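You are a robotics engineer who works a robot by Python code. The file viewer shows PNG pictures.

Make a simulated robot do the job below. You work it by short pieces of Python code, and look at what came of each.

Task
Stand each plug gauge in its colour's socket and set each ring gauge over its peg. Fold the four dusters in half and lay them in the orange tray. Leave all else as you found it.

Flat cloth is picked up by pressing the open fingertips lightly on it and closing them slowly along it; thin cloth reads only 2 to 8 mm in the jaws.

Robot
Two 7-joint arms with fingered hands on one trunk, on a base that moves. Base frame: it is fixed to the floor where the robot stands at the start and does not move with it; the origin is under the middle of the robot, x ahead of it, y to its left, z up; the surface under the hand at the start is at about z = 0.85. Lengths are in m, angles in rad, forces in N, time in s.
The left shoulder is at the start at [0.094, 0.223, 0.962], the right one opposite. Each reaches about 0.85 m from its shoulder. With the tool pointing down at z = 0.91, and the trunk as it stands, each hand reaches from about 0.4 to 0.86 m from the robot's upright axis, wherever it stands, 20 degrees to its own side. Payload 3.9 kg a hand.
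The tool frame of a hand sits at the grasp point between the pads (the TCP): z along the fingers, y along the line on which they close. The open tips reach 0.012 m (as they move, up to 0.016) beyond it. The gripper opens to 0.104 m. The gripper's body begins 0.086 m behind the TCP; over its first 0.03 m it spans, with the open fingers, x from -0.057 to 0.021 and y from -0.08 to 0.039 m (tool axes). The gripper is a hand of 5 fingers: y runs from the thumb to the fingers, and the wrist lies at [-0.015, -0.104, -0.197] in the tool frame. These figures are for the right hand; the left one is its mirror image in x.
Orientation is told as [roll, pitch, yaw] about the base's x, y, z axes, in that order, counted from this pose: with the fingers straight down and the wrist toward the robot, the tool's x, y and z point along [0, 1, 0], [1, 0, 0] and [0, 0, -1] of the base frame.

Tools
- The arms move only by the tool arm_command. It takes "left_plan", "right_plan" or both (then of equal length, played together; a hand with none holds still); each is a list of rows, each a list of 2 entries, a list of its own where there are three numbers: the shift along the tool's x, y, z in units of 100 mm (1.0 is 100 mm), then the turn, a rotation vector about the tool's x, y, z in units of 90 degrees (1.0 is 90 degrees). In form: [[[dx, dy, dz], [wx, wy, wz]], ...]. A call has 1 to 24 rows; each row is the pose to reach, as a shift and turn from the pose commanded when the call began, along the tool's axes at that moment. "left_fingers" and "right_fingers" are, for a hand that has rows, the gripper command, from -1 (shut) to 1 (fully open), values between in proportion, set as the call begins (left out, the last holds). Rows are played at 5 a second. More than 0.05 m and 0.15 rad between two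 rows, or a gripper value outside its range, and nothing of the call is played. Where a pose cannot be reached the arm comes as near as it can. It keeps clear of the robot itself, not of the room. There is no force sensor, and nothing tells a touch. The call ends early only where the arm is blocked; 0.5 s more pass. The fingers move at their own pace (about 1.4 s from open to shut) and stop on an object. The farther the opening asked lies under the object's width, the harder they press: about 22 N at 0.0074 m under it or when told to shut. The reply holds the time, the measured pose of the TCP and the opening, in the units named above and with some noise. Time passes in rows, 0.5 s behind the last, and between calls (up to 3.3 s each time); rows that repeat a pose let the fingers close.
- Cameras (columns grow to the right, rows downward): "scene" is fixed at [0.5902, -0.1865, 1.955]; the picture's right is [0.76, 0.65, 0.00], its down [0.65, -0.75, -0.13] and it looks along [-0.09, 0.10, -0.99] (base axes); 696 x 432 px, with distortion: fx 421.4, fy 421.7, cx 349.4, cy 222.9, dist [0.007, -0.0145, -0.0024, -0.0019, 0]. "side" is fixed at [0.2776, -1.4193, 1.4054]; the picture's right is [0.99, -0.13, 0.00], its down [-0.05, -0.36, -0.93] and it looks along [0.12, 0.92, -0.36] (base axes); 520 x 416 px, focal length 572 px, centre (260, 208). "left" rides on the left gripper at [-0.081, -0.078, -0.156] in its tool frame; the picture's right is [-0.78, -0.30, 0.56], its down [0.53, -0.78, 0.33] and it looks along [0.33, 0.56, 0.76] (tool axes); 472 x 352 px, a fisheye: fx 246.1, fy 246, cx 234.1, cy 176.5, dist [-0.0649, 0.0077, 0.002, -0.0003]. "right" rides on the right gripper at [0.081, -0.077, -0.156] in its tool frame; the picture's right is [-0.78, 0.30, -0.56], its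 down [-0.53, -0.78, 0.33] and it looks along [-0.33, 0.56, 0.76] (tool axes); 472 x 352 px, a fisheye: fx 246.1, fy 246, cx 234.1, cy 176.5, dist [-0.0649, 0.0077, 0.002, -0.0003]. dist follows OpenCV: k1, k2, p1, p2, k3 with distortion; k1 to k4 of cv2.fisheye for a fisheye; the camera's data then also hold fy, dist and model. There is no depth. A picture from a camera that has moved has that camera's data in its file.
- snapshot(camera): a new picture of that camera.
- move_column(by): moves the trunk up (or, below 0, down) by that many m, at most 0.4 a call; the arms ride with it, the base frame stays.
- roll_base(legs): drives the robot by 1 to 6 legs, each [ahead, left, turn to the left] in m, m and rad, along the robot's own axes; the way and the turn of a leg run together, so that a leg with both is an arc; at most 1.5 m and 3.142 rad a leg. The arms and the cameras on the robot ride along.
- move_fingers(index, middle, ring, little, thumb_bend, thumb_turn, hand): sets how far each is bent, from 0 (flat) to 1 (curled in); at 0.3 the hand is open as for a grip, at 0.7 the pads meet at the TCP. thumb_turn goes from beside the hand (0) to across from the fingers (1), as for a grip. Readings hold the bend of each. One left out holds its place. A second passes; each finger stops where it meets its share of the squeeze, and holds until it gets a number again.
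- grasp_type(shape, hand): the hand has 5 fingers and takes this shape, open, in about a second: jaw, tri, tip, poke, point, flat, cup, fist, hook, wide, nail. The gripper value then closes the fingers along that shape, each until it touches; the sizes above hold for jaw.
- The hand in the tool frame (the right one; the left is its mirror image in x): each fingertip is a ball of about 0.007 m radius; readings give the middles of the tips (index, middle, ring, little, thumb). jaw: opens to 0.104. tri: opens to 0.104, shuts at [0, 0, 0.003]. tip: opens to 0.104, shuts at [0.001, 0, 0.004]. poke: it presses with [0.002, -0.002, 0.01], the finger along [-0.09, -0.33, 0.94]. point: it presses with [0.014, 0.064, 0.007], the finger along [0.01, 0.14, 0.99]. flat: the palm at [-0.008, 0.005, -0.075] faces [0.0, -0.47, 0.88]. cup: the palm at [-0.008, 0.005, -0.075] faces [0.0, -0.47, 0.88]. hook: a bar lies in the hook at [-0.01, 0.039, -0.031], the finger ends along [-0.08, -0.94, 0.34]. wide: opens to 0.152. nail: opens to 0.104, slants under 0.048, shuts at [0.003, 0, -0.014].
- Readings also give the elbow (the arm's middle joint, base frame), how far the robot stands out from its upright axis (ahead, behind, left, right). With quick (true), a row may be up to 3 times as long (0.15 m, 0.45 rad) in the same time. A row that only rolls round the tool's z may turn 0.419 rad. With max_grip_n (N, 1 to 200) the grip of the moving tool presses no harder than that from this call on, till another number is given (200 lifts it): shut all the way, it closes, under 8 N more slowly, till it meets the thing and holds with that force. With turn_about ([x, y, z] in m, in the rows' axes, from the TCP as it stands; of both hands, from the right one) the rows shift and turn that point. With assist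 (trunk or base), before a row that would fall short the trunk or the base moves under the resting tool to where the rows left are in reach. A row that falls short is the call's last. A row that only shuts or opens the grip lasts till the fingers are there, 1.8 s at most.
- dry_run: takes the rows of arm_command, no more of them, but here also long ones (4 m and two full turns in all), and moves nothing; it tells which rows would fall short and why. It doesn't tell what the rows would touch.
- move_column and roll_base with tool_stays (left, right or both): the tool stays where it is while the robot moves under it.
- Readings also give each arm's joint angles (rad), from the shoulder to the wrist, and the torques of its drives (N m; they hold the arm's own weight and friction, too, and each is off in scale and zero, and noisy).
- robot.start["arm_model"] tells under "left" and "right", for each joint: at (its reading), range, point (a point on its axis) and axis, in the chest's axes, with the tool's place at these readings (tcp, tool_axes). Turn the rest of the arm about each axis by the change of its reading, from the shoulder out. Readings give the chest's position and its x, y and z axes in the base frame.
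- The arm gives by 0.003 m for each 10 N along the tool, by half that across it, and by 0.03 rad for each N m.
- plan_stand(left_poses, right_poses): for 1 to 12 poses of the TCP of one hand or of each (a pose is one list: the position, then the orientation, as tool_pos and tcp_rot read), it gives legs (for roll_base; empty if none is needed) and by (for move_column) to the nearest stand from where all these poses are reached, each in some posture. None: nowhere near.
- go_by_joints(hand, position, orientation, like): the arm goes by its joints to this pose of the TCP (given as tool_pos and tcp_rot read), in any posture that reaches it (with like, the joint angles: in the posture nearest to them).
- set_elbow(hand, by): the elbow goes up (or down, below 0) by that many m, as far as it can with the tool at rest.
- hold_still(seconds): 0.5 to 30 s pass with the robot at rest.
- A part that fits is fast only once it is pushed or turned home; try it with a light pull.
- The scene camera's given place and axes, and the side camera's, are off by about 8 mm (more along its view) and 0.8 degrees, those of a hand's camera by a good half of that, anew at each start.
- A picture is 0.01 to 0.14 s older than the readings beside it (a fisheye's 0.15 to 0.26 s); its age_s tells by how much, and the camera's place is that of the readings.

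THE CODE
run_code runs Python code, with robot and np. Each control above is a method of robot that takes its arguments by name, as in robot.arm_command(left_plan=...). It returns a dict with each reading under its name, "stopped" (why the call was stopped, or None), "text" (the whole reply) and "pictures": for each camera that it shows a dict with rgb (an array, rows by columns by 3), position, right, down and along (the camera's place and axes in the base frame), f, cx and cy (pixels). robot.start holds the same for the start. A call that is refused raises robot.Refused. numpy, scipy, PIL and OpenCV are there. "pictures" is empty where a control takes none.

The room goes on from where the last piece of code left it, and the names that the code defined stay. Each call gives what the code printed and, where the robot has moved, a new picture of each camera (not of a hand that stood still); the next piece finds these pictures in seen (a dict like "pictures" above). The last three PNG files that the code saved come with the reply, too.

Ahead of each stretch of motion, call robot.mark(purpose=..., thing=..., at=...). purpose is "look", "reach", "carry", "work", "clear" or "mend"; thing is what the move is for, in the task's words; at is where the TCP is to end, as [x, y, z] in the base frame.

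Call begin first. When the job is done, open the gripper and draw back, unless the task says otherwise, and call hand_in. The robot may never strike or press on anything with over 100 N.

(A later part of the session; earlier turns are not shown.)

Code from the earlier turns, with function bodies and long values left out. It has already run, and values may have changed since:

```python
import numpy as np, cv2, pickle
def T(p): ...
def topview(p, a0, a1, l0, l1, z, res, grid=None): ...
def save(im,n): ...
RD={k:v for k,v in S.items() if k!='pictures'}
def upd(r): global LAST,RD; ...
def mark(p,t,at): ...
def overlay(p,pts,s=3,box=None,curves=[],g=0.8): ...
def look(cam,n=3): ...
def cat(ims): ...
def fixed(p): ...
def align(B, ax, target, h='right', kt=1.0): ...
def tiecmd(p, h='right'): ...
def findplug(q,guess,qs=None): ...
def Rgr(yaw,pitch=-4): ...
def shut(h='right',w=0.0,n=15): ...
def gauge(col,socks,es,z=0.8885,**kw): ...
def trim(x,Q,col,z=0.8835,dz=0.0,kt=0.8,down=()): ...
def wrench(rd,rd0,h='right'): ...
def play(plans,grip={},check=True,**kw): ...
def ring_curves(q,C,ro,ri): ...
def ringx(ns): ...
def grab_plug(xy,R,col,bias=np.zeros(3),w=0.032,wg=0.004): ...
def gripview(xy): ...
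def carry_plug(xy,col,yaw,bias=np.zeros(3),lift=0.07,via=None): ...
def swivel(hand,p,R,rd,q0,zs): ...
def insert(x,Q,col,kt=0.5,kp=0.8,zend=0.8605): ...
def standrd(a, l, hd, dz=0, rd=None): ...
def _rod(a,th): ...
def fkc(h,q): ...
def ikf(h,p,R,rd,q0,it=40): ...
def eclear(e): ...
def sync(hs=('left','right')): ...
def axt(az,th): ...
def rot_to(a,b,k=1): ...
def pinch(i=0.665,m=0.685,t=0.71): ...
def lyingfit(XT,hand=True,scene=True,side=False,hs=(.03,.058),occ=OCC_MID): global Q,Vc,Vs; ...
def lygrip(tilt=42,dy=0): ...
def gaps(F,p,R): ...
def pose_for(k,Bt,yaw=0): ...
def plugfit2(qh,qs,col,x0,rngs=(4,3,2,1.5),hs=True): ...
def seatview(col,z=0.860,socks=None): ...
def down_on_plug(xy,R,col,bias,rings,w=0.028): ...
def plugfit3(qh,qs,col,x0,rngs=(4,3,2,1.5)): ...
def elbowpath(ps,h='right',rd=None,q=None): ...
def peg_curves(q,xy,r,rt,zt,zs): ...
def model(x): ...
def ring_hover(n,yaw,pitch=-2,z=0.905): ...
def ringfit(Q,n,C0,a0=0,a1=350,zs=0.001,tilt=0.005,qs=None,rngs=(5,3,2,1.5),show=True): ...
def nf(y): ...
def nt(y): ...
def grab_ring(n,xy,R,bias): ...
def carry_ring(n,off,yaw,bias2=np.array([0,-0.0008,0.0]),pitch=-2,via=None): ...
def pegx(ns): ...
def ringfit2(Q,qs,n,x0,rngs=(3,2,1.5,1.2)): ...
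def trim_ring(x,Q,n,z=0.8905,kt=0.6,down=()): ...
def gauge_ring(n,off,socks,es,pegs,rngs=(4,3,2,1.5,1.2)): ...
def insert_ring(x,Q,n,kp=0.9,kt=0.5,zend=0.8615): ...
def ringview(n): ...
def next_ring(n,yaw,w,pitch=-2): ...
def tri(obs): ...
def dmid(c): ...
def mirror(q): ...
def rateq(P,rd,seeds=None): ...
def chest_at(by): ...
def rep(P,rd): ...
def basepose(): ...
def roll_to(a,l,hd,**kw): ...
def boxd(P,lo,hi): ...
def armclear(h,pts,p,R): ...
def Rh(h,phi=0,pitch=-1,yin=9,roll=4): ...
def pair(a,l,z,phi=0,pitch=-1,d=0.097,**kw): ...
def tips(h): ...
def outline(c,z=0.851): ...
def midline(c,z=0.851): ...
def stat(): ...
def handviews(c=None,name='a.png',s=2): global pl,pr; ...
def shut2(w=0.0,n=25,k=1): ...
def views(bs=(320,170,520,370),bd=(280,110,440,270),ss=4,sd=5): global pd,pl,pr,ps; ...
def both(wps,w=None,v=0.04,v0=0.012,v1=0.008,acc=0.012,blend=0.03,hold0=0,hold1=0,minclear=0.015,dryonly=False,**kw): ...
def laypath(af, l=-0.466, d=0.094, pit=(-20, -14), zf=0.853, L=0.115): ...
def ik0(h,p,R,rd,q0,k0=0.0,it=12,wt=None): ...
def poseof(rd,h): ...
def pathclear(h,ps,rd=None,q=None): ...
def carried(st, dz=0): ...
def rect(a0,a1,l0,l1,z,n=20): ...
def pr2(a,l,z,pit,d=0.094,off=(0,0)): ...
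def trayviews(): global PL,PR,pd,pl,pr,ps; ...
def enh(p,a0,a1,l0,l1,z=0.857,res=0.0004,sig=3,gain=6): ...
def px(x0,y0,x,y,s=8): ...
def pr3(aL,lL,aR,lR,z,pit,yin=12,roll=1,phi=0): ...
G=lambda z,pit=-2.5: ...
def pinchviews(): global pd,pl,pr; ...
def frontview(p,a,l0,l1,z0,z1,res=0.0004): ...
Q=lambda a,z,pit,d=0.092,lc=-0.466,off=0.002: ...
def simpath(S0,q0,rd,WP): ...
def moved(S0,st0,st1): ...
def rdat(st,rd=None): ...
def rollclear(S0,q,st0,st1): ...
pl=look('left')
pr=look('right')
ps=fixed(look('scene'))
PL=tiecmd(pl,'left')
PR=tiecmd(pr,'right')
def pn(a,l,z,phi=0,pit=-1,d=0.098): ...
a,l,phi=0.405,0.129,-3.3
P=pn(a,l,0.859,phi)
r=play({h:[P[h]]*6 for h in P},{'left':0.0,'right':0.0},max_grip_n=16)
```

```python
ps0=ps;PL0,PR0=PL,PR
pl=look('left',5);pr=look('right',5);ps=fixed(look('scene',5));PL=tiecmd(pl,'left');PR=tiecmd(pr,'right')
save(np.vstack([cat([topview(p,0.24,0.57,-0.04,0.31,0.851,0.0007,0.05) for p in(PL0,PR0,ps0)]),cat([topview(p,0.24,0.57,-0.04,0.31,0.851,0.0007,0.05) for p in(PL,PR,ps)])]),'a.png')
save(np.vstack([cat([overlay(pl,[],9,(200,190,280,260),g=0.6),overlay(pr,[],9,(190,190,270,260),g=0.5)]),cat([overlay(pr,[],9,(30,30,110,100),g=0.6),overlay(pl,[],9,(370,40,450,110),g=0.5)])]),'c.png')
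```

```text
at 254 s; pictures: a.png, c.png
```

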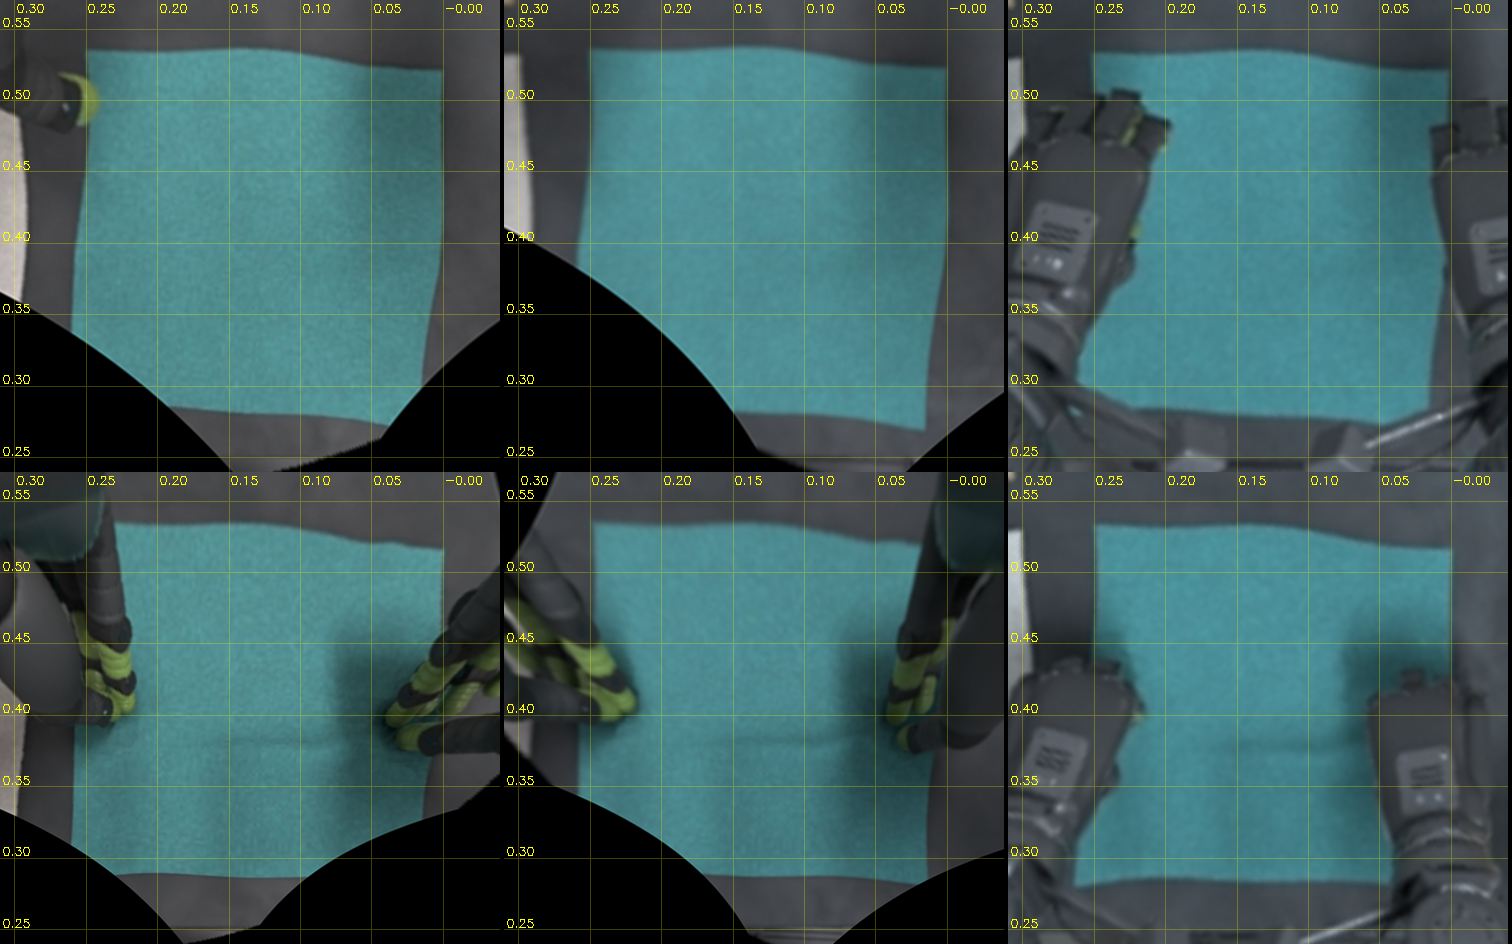

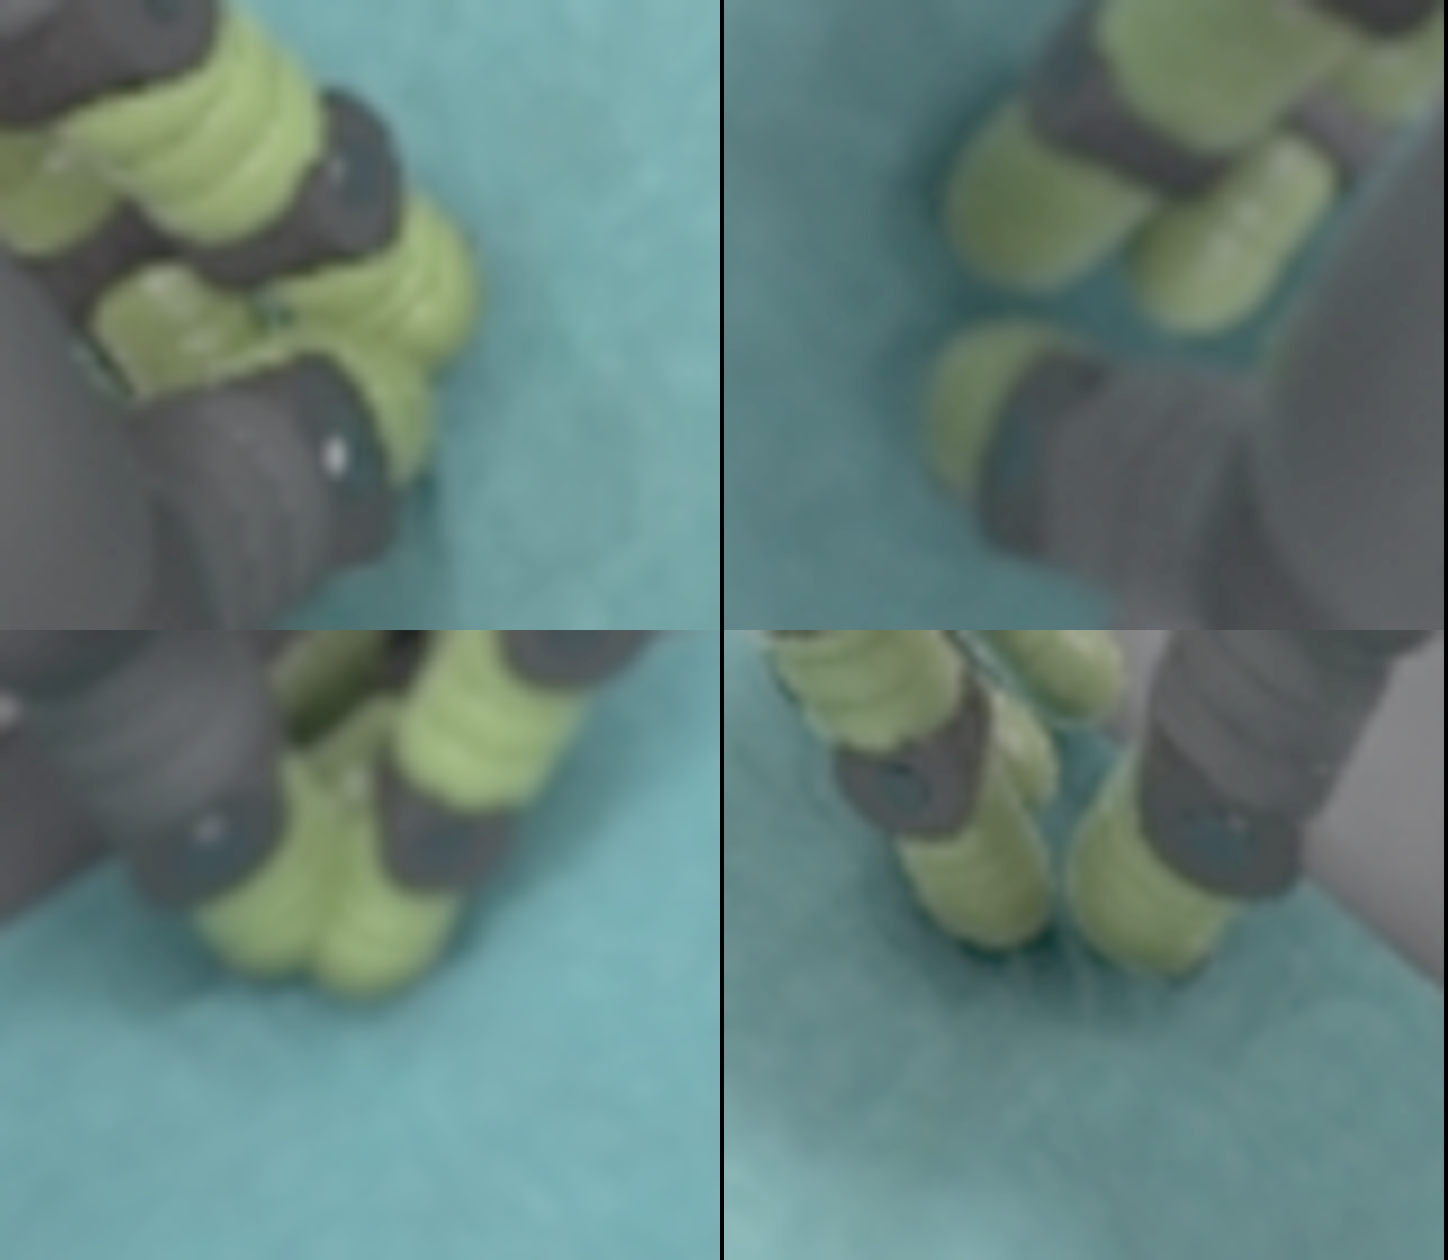

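```python
mark('mend','teal duster',pn(a,l,0.856,phi)['right'][0])
U=pn(a,l,0.863,phi,-1.5);D1=pn(a,l,0.859,phi,-1.5);D=pn(a,l,0.856,phi,-1.5)
r=play({h:[U[h]]*4+[D1[h],D[h]] for h in U},{'left':0.056,'right':0.056})
stat();pinchviews();ps=fixed(look('scene',3));PL=tiecmd(pl,'left');PR=tiecmd(pr,'right')
save(cat([topview(p,0.24,0.57,-0.04,0.31,0.851,0.0007,0.05) for p in(PL,PR,ps)]),'b.png')
```

```text
right n 6 pos [ 0.3902 -0.0912  0.8626] err mm [-0.  -0.8  6.6] rot err [-0.07  0.39 -0.03] w 0.0555 elbow [ 0.215 -0.293  1.038]
left n 6 pos [0.4588 0.0939 0.863 ] err mm [-1.  1.  7.] rot err [-0.14  0.07  0.08] w 0.0557 elbow [0.225 0.562 1.069]
left meas [0.4093 0.2275 0.863 ] cmd [0.4106 0.2268 0.856 ] w 0.0557 tau [12.9, -0.29, 2.83, -0.59, 0.13, 0.18, -0.36] 
   tips y [ 0.0352  0.0348  0.0357 -0.0356] z [0.0034 0.0044 0.0005 0.0034] tipz [0.8606 0.8594 0.8633 0.8587] roterr [-0.16  0.02  0.08]
right meas [0.3996 0.0304 0.8626] cmd [0.3994 0.0312 0.856 ] w 0.0555 tau [11.37, 0.12, 3.67, -0.53, -0.16, -0.15, -0.1] 
   tips y [ 0.0348  0.0354  0.035  -0.0359] z [ 0.0039  0.0042 -0.0004  0.0027] tipz [0.8594 0.8591 0.8636 0.8592] roterr [-0.19  0.35 -0.03]
at 256 s; pictures: scene, right, left, side, a.png, c.png, b.png
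```

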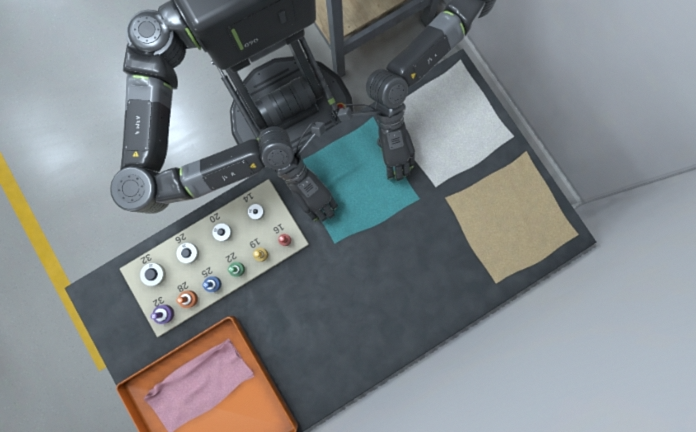

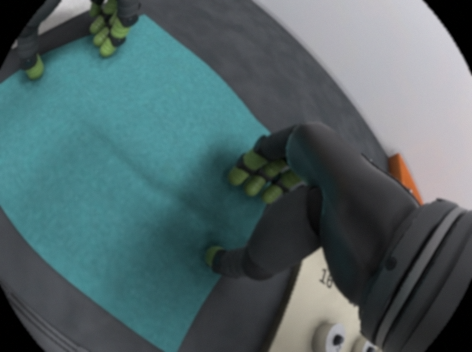

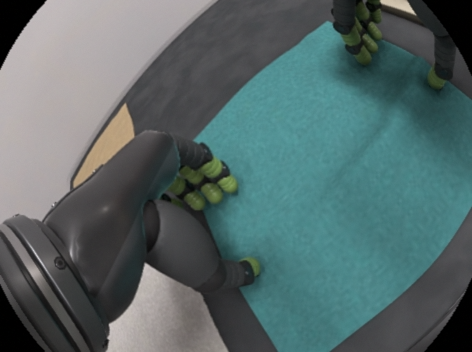

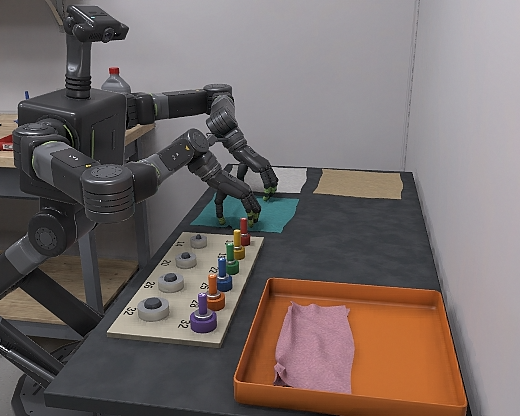

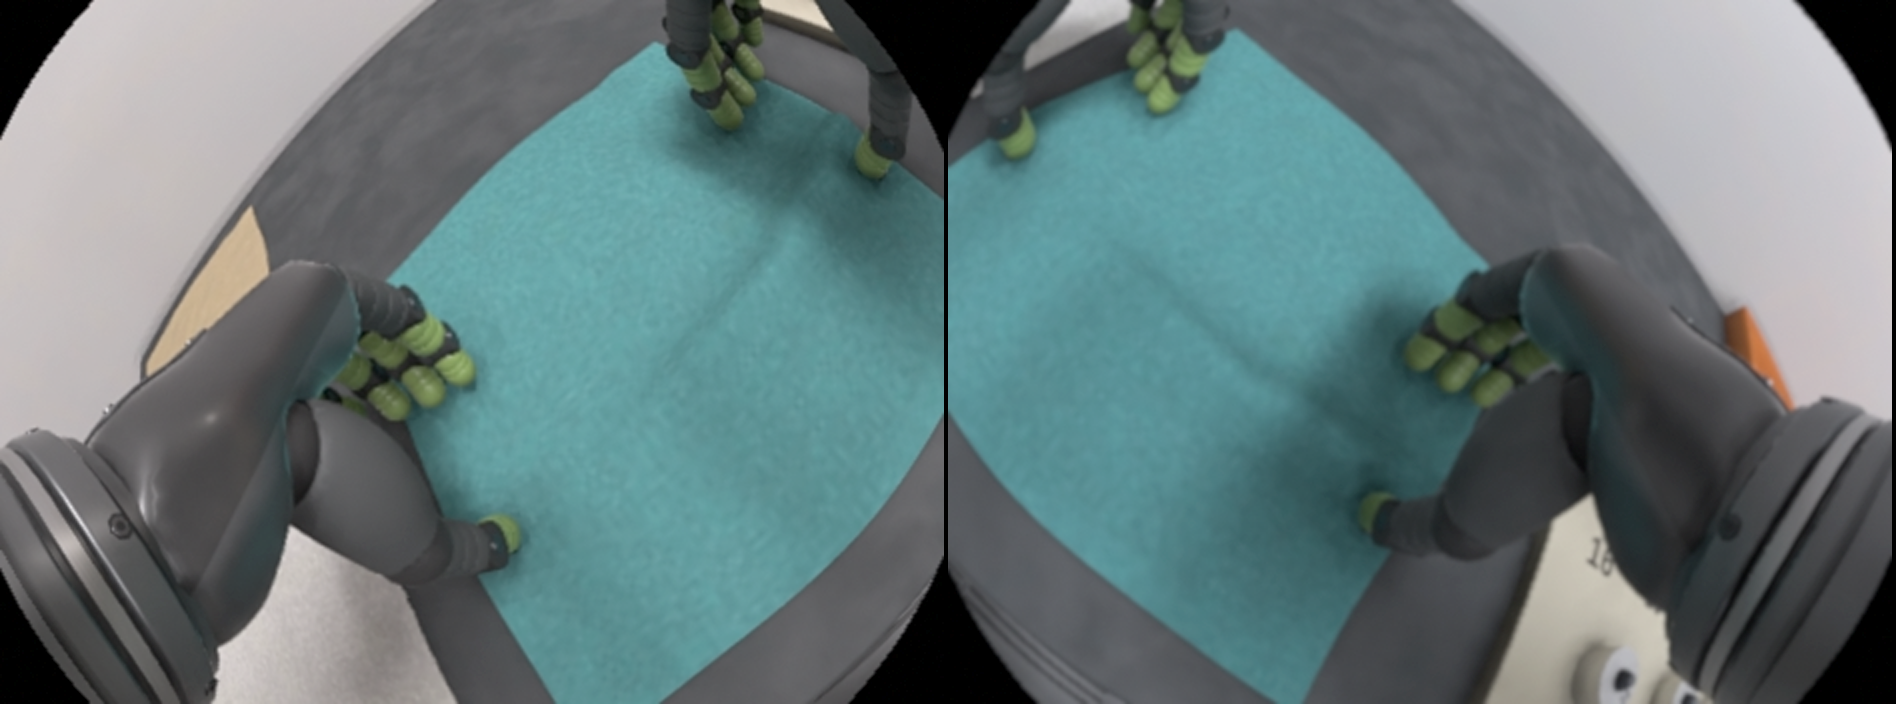

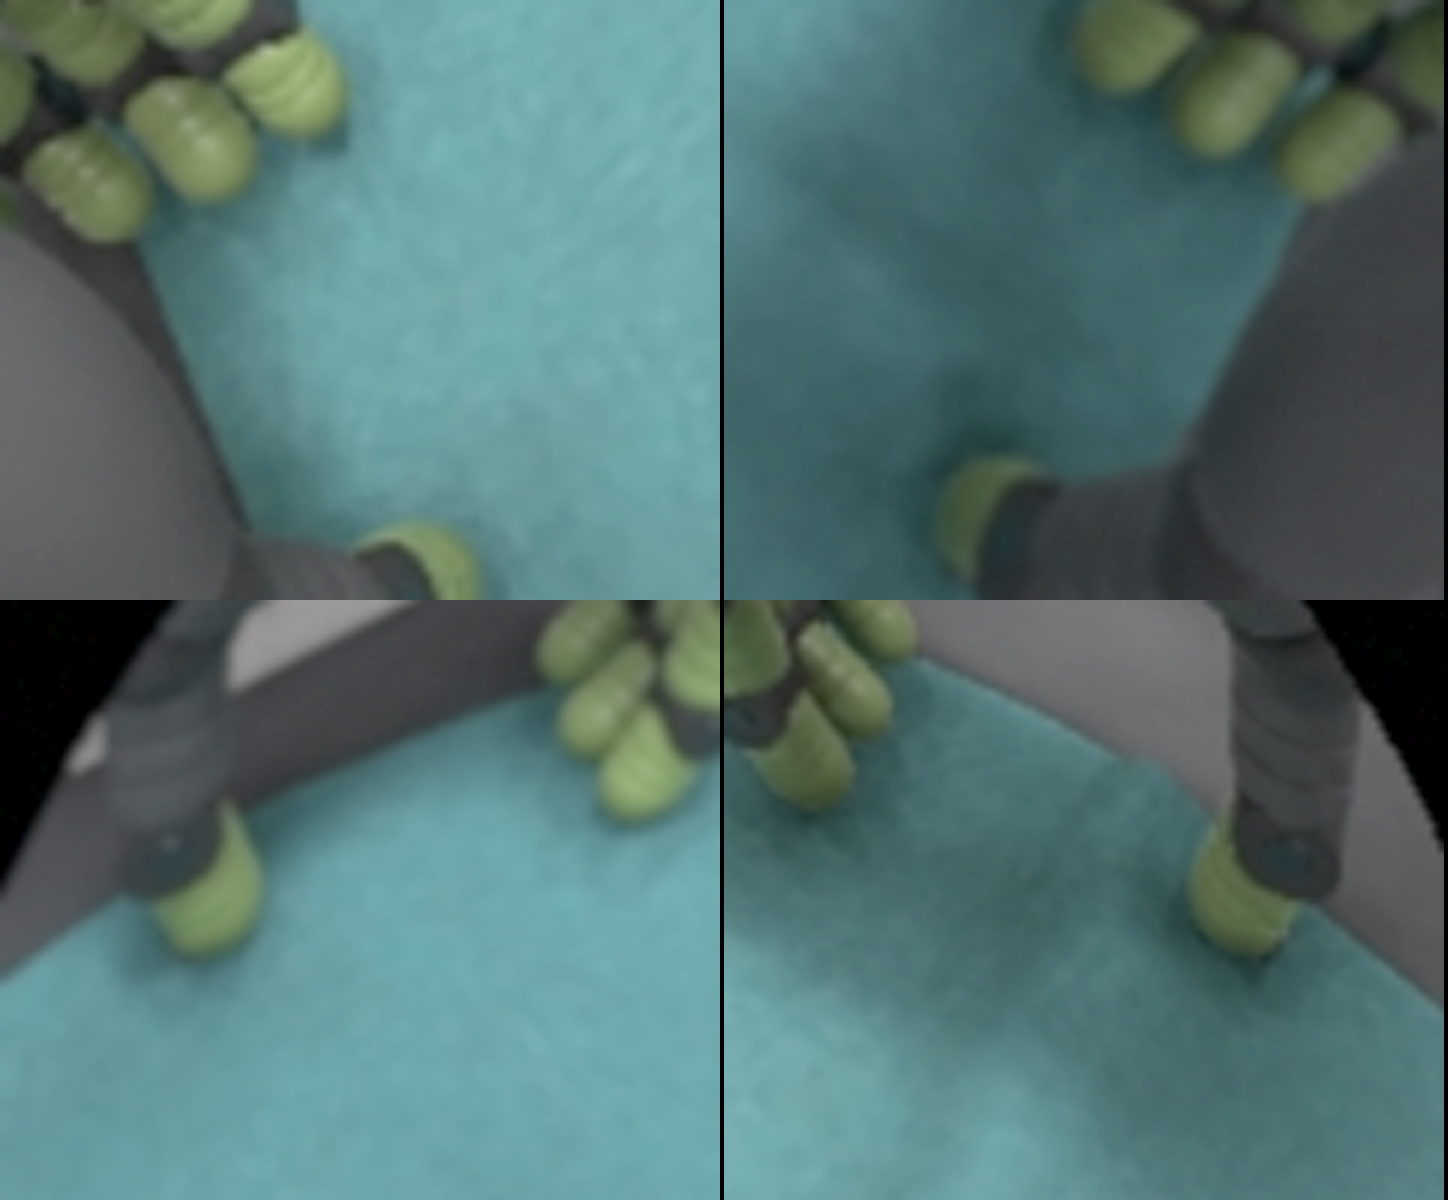

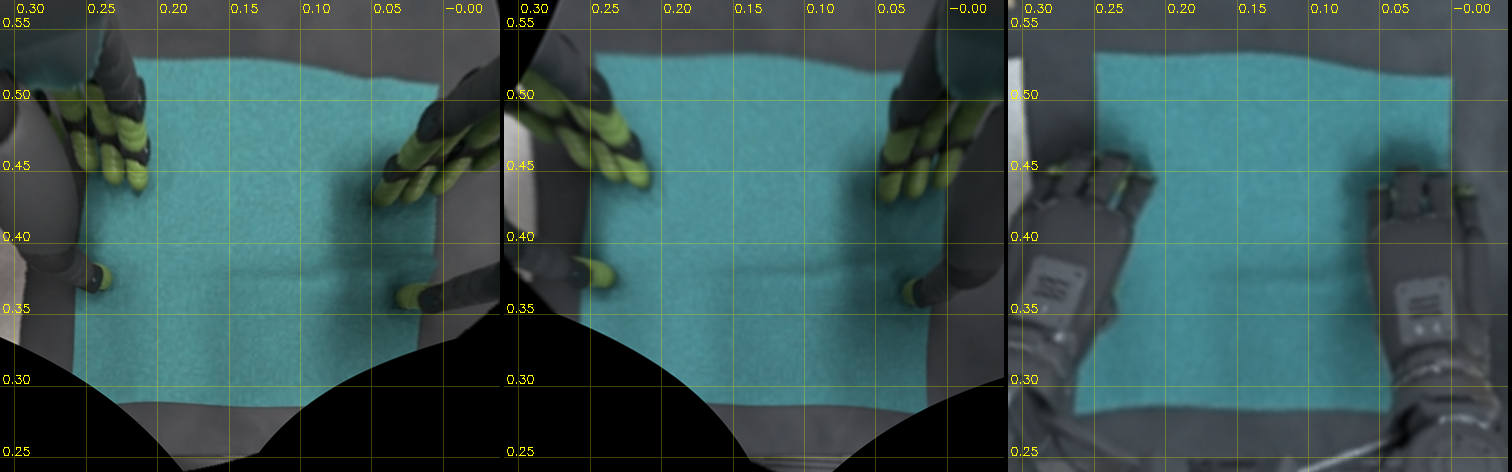

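```python
r=play({h:[D[h]]*7 for h in D},{'left':0.0,'right':0.0},max_grip_n=18)
stat();print(RD['left_bend'],RD['right_bend']);pinchviews();ps=fixed(look('scene',3));PL=tiecmd(pl,'left');PR=tiecmd(pr,'right')
save(cat([topview(p,0.24,0.57,-0.04,0.31,0.851,0.0007,0.05) for p in(PL,PR,ps)]),'b.png')
```

```text
right n 7 pos [ 0.3902 -0.0909  0.8628] err mm [-0.  -0.5  6.8] rot err [-0.07  0.39 -0.03] w 0.0239 elbow [ 0.215 -0.293  1.038]
left n 7 pos [0.4602 0.0921 0.8634] err mm [ 0.4 -0.8  7.4] rot err [-0.14  0.07  0.2 ] w 0.0203 elbow [0.228 0.559 1.073]
left meas [0.4112 0.2262 0.8634] cmd [0.4106 0.2268 0.856 ] w 0.0203 tau [11.23, 0.8, 2.68, 0.3, 0.46, -0.01, -0.23] 
   tips y [ 0.0068  0.009   0.0094 -0.0356] z [0.0048 0.0055 0.0013 0.0034] tipz [0.8588 0.8581 0.8622 0.8591] roterr [-0.16  0.02  0.2 ]
right meas [0.3995 0.0306 0.8628] cmd [0.3994 0.0312 0.856 ] w 0.0239 tau [10.87, 0.12, 3.42, -0.75, -0.26, -0.09, -0.11] 
   tips y [ 0.004   0.0179  0.0078 -0.0335] z [0.004  0.0036 0.0001 0.0034] tipz [0.8589 0.8595 0.8628 0.8588] roterr [-0.19  0.35 -0.03]
[0.69, 0.67, 0.69, 0.66, 0.53, 1.0] [0.69, 0.62, 0.69, 0.65, 0.55, 1.0]
at 258 s; pictures: scene, right, left, side, a.png, c.png, b.png
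```

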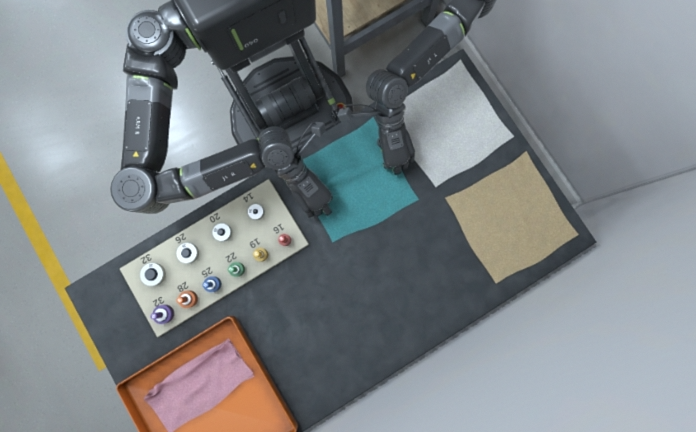

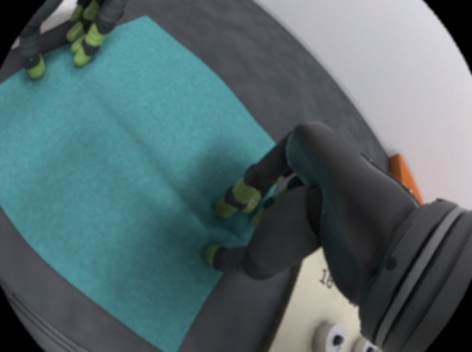

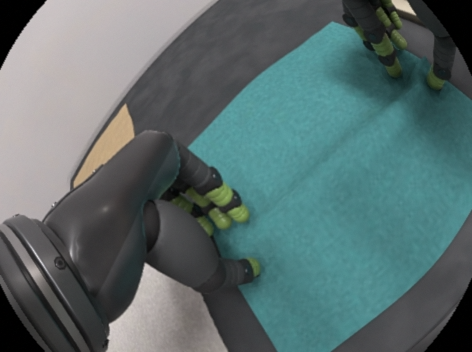

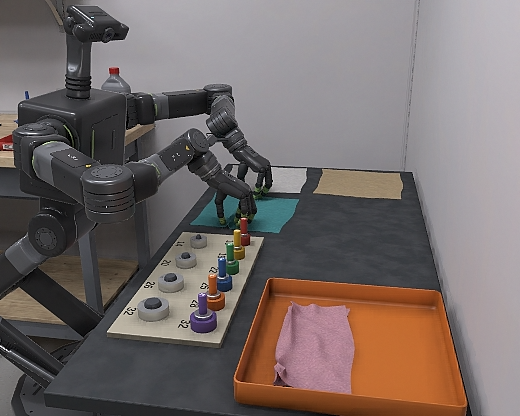

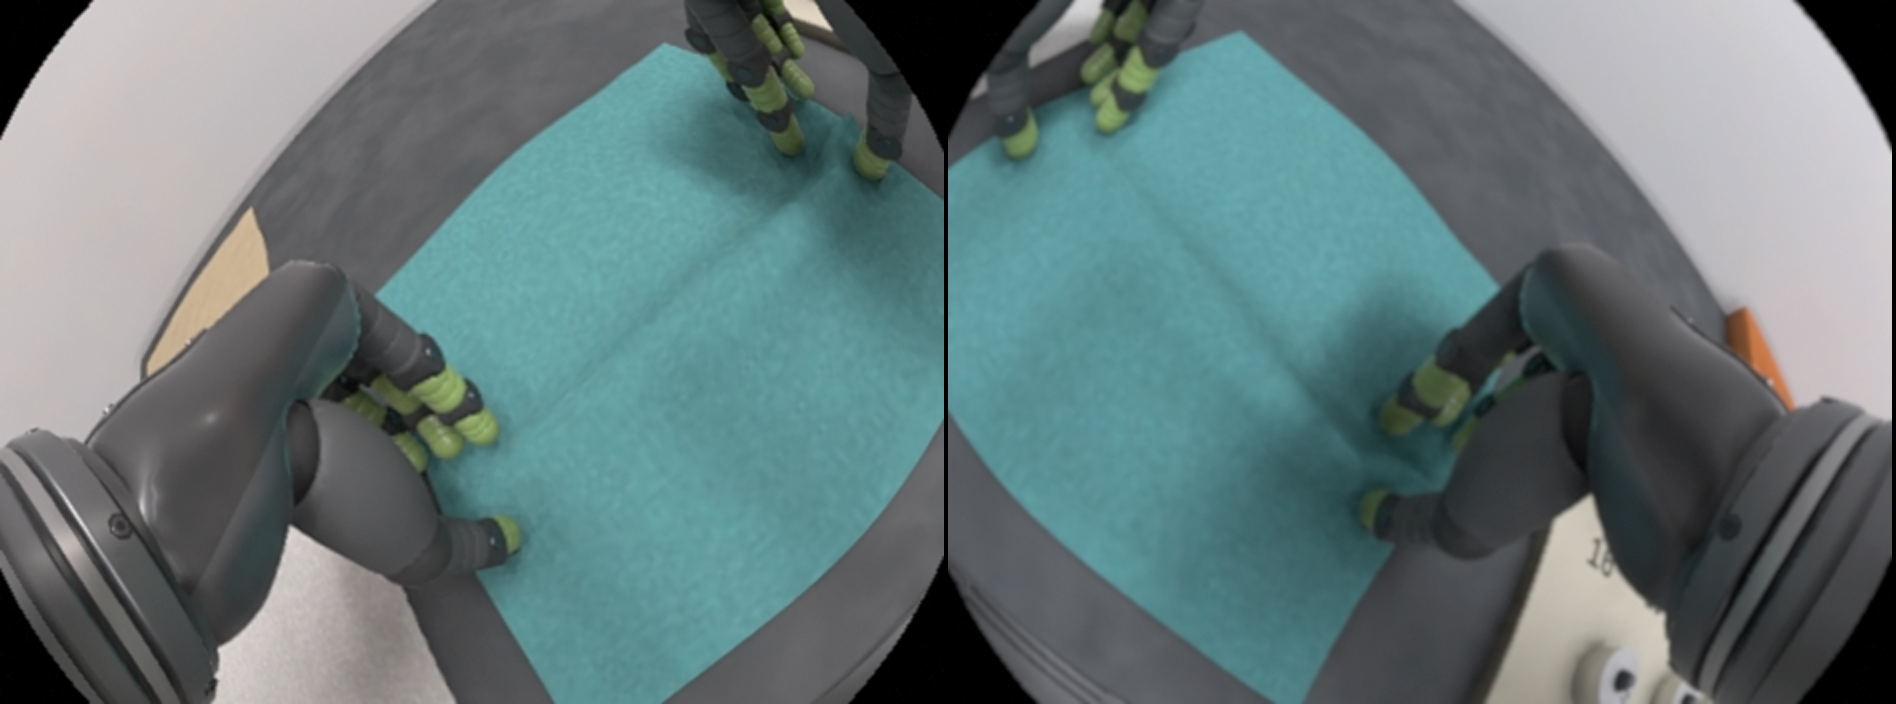

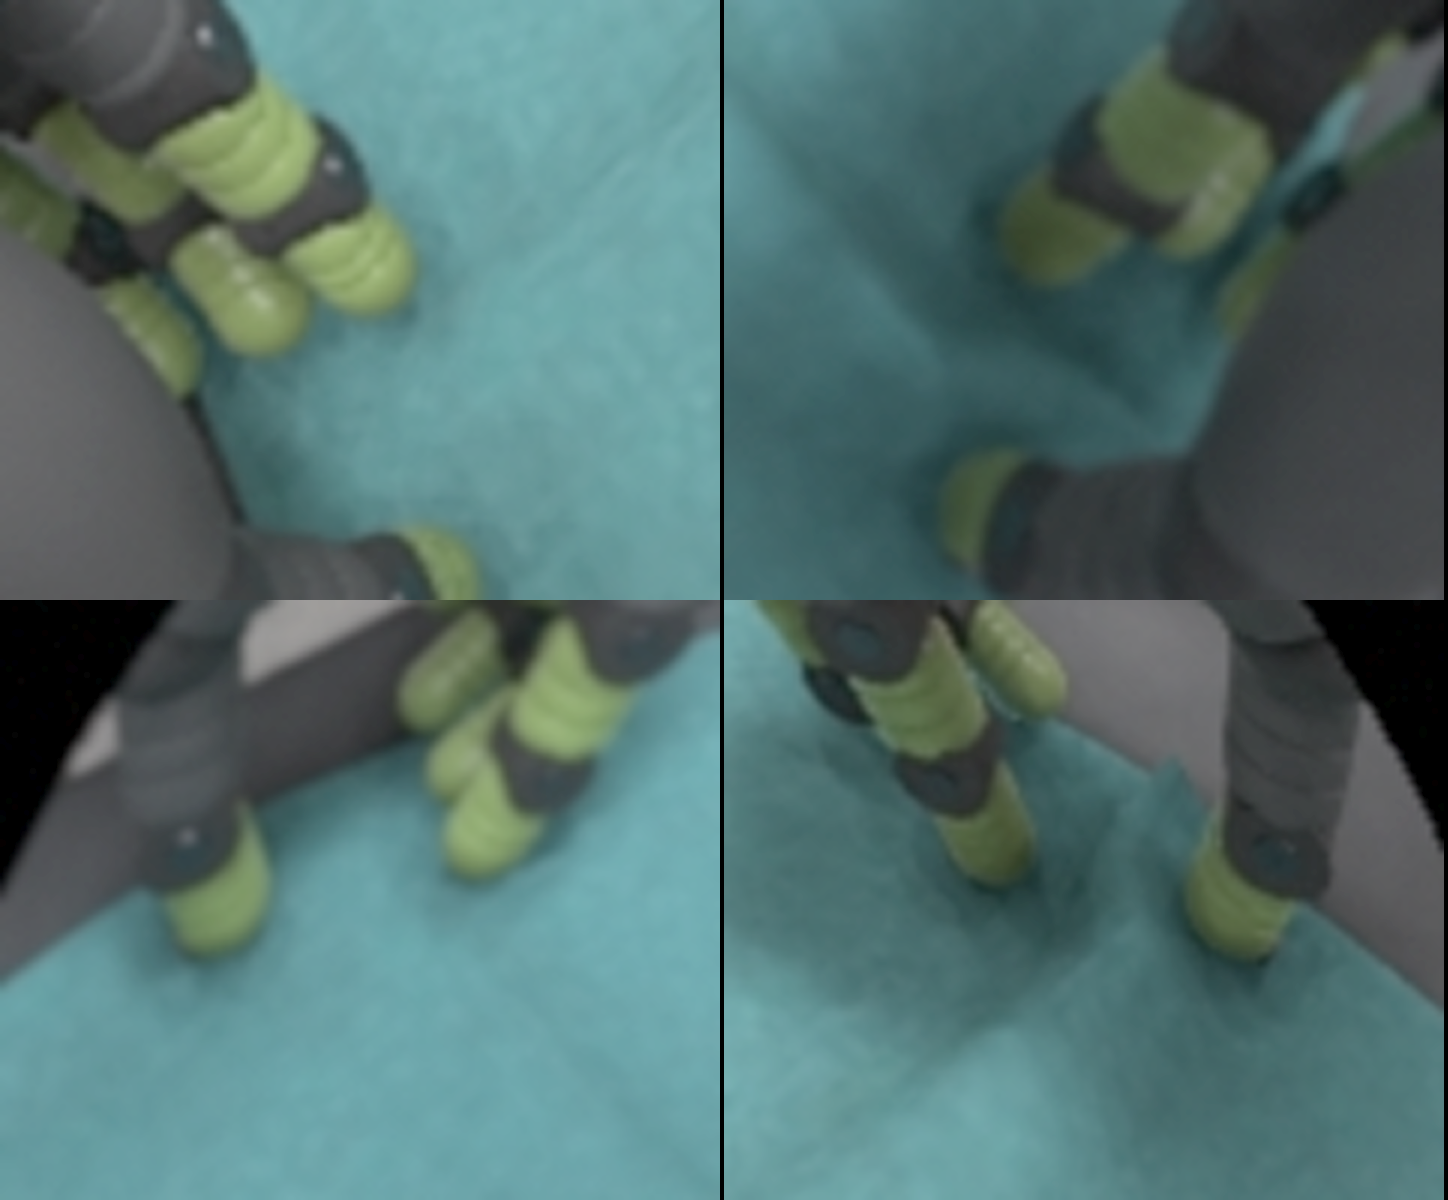

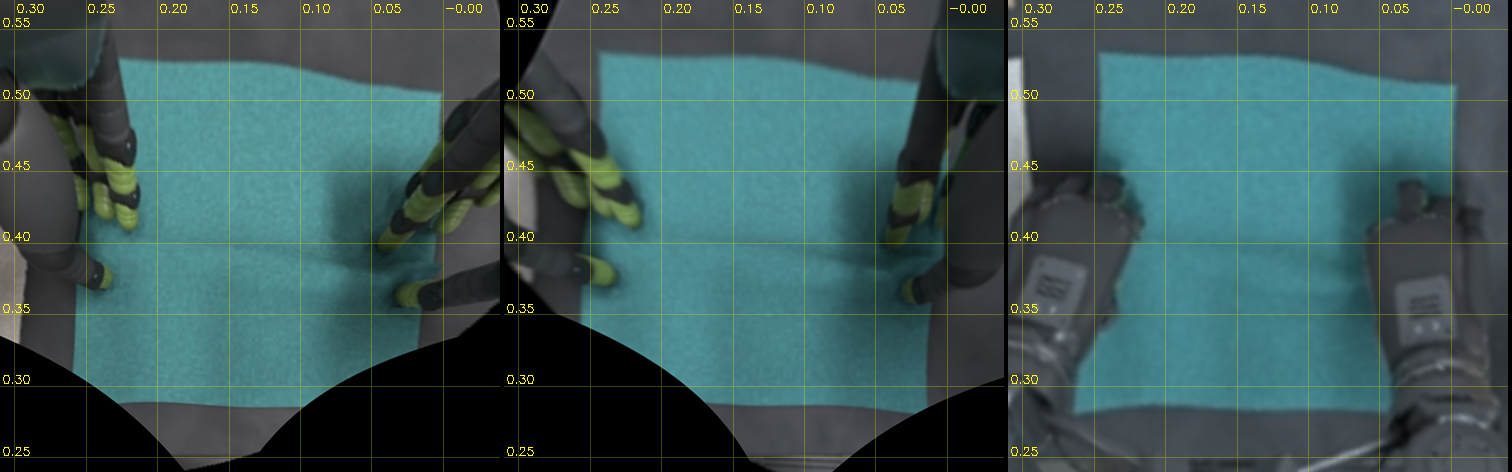

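```python
U=pn(a,l,0.8605,phi,-0.9);D=pn(a,l,0.8568,phi,-0.9)
r=play({h:[U[h]]*3+[D[h]] for h in U},{'left':0.054,'right':0.054},max_grip_n=30)
stat()
r=play({h:[D[h]]*7 for h in D},{'left':0.0,'right':0.0},max_grip_n=30)
stat();print(RD['left_bend'],RD['right_bend']);pinchviews();ps=fixed(look('scene',3));PL=tiecmd(pl,'left');PR=tiecmd(pr,'right')
save(cat([topview(p,0.24,0.57,-0.04,0.31,0.851,0.0007,0.05) for p in(PL,PR,ps)]),'b.png')
```

```text
right n 4 pos [ 0.3903 -0.0907  0.8625] err mm [ 0.1 -0.3  5.7] rot err [-0.28 -0.17 -0.03] w 0.0541 elbow [ 0.215 -0.293  1.038]
left n 4 pos [0.4598 0.0925 0.8625] err mm [-0.  -0.4  5.7] rot err [-0.14 -0.16  0.14] w 0.0541 elbow [0.225 0.562 1.073]
left meas [0.4107 0.2265 0.8625] cmd [0.4106 0.2268 0.8568] w 0.0541 tau [13.28, -0.05, 3.47, -0.47, 0.07, 0.32, -0.29] 
   tips y [ 0.0355  0.0334  0.0352 -0.0355] z [0.004  0.0045 0.0005 0.0031] tipz [0.8592 0.8586 0.8625 0.8587] roterr [-0.08 -0.19  0.14]
right meas [0.3995 0.0309 0.8625] cmd [0.3994 0.0312 0.8568] w 0.0541 tau [11.83, -0.36, 4.11, 0.31, 0.11, 0.0, -0.05] 
   tips y [ 0.0356  0.0335  0.0342 -0.0352] z [0.003  0.005  0.0004 0.0034] tipz [0.8602 0.8581 0.8627 0.8584] roterr [-0.22 -0.24 -0.03]
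right n 7 pos [ 0.3904 -0.091   0.8625] err mm [ 0.2 -0.6  5.7] rot err [-0.28 -0.17  0.09] w 0.0295 elbow [ 0.215 -0.293  1.038]
left n 7 pos [0.4625 0.0925 0.8623] err mm [ 2.7 -0.4  5.5] rot err [-0.42 -0.39  0.14] w 0.0283 elbow [0.222 0.562 1.071]
left meas [0.4133 0.2273 0.8623] cmd [0.4106 0.2268 0.8568] w 0.0283 tau [11.75, 0.52, 3.08, 0.74, 0.57, 0.14, -0.32] 
   tips y [ 0.016   0.0134  0.0041 -0.035 ] z [0.0049 0.0033 0.0009 0.0029] tipz [0.8579 0.8592 0.8613 0.8585] roterr [-0.29 -0.49  0.14]
right meas [0.3997 0.0306 0.8625] cmd [0.3994 0.0312 0.8568] w 0.0295 tau [11.12, 1.02, 4.37, -0.05, -0.19, -0.04, -0.09] 
   tips y [ 0.0116  0.0169  0.01   -0.0338] z [0.0045 0.003  0.0005 0.0022] tipz [0.8582 0.8598 0.8622 0.8597] roterr [-0.22 -0.24  0.09]
[0.62, 0.65, 0.71, 0.7, 0.55, 1.0] [0.66, 0.63, 0.68, 0.7, 0.55, 1.0]
at 262 s; pictures: scene, right, left, side, a.png, c.png, b.png
```

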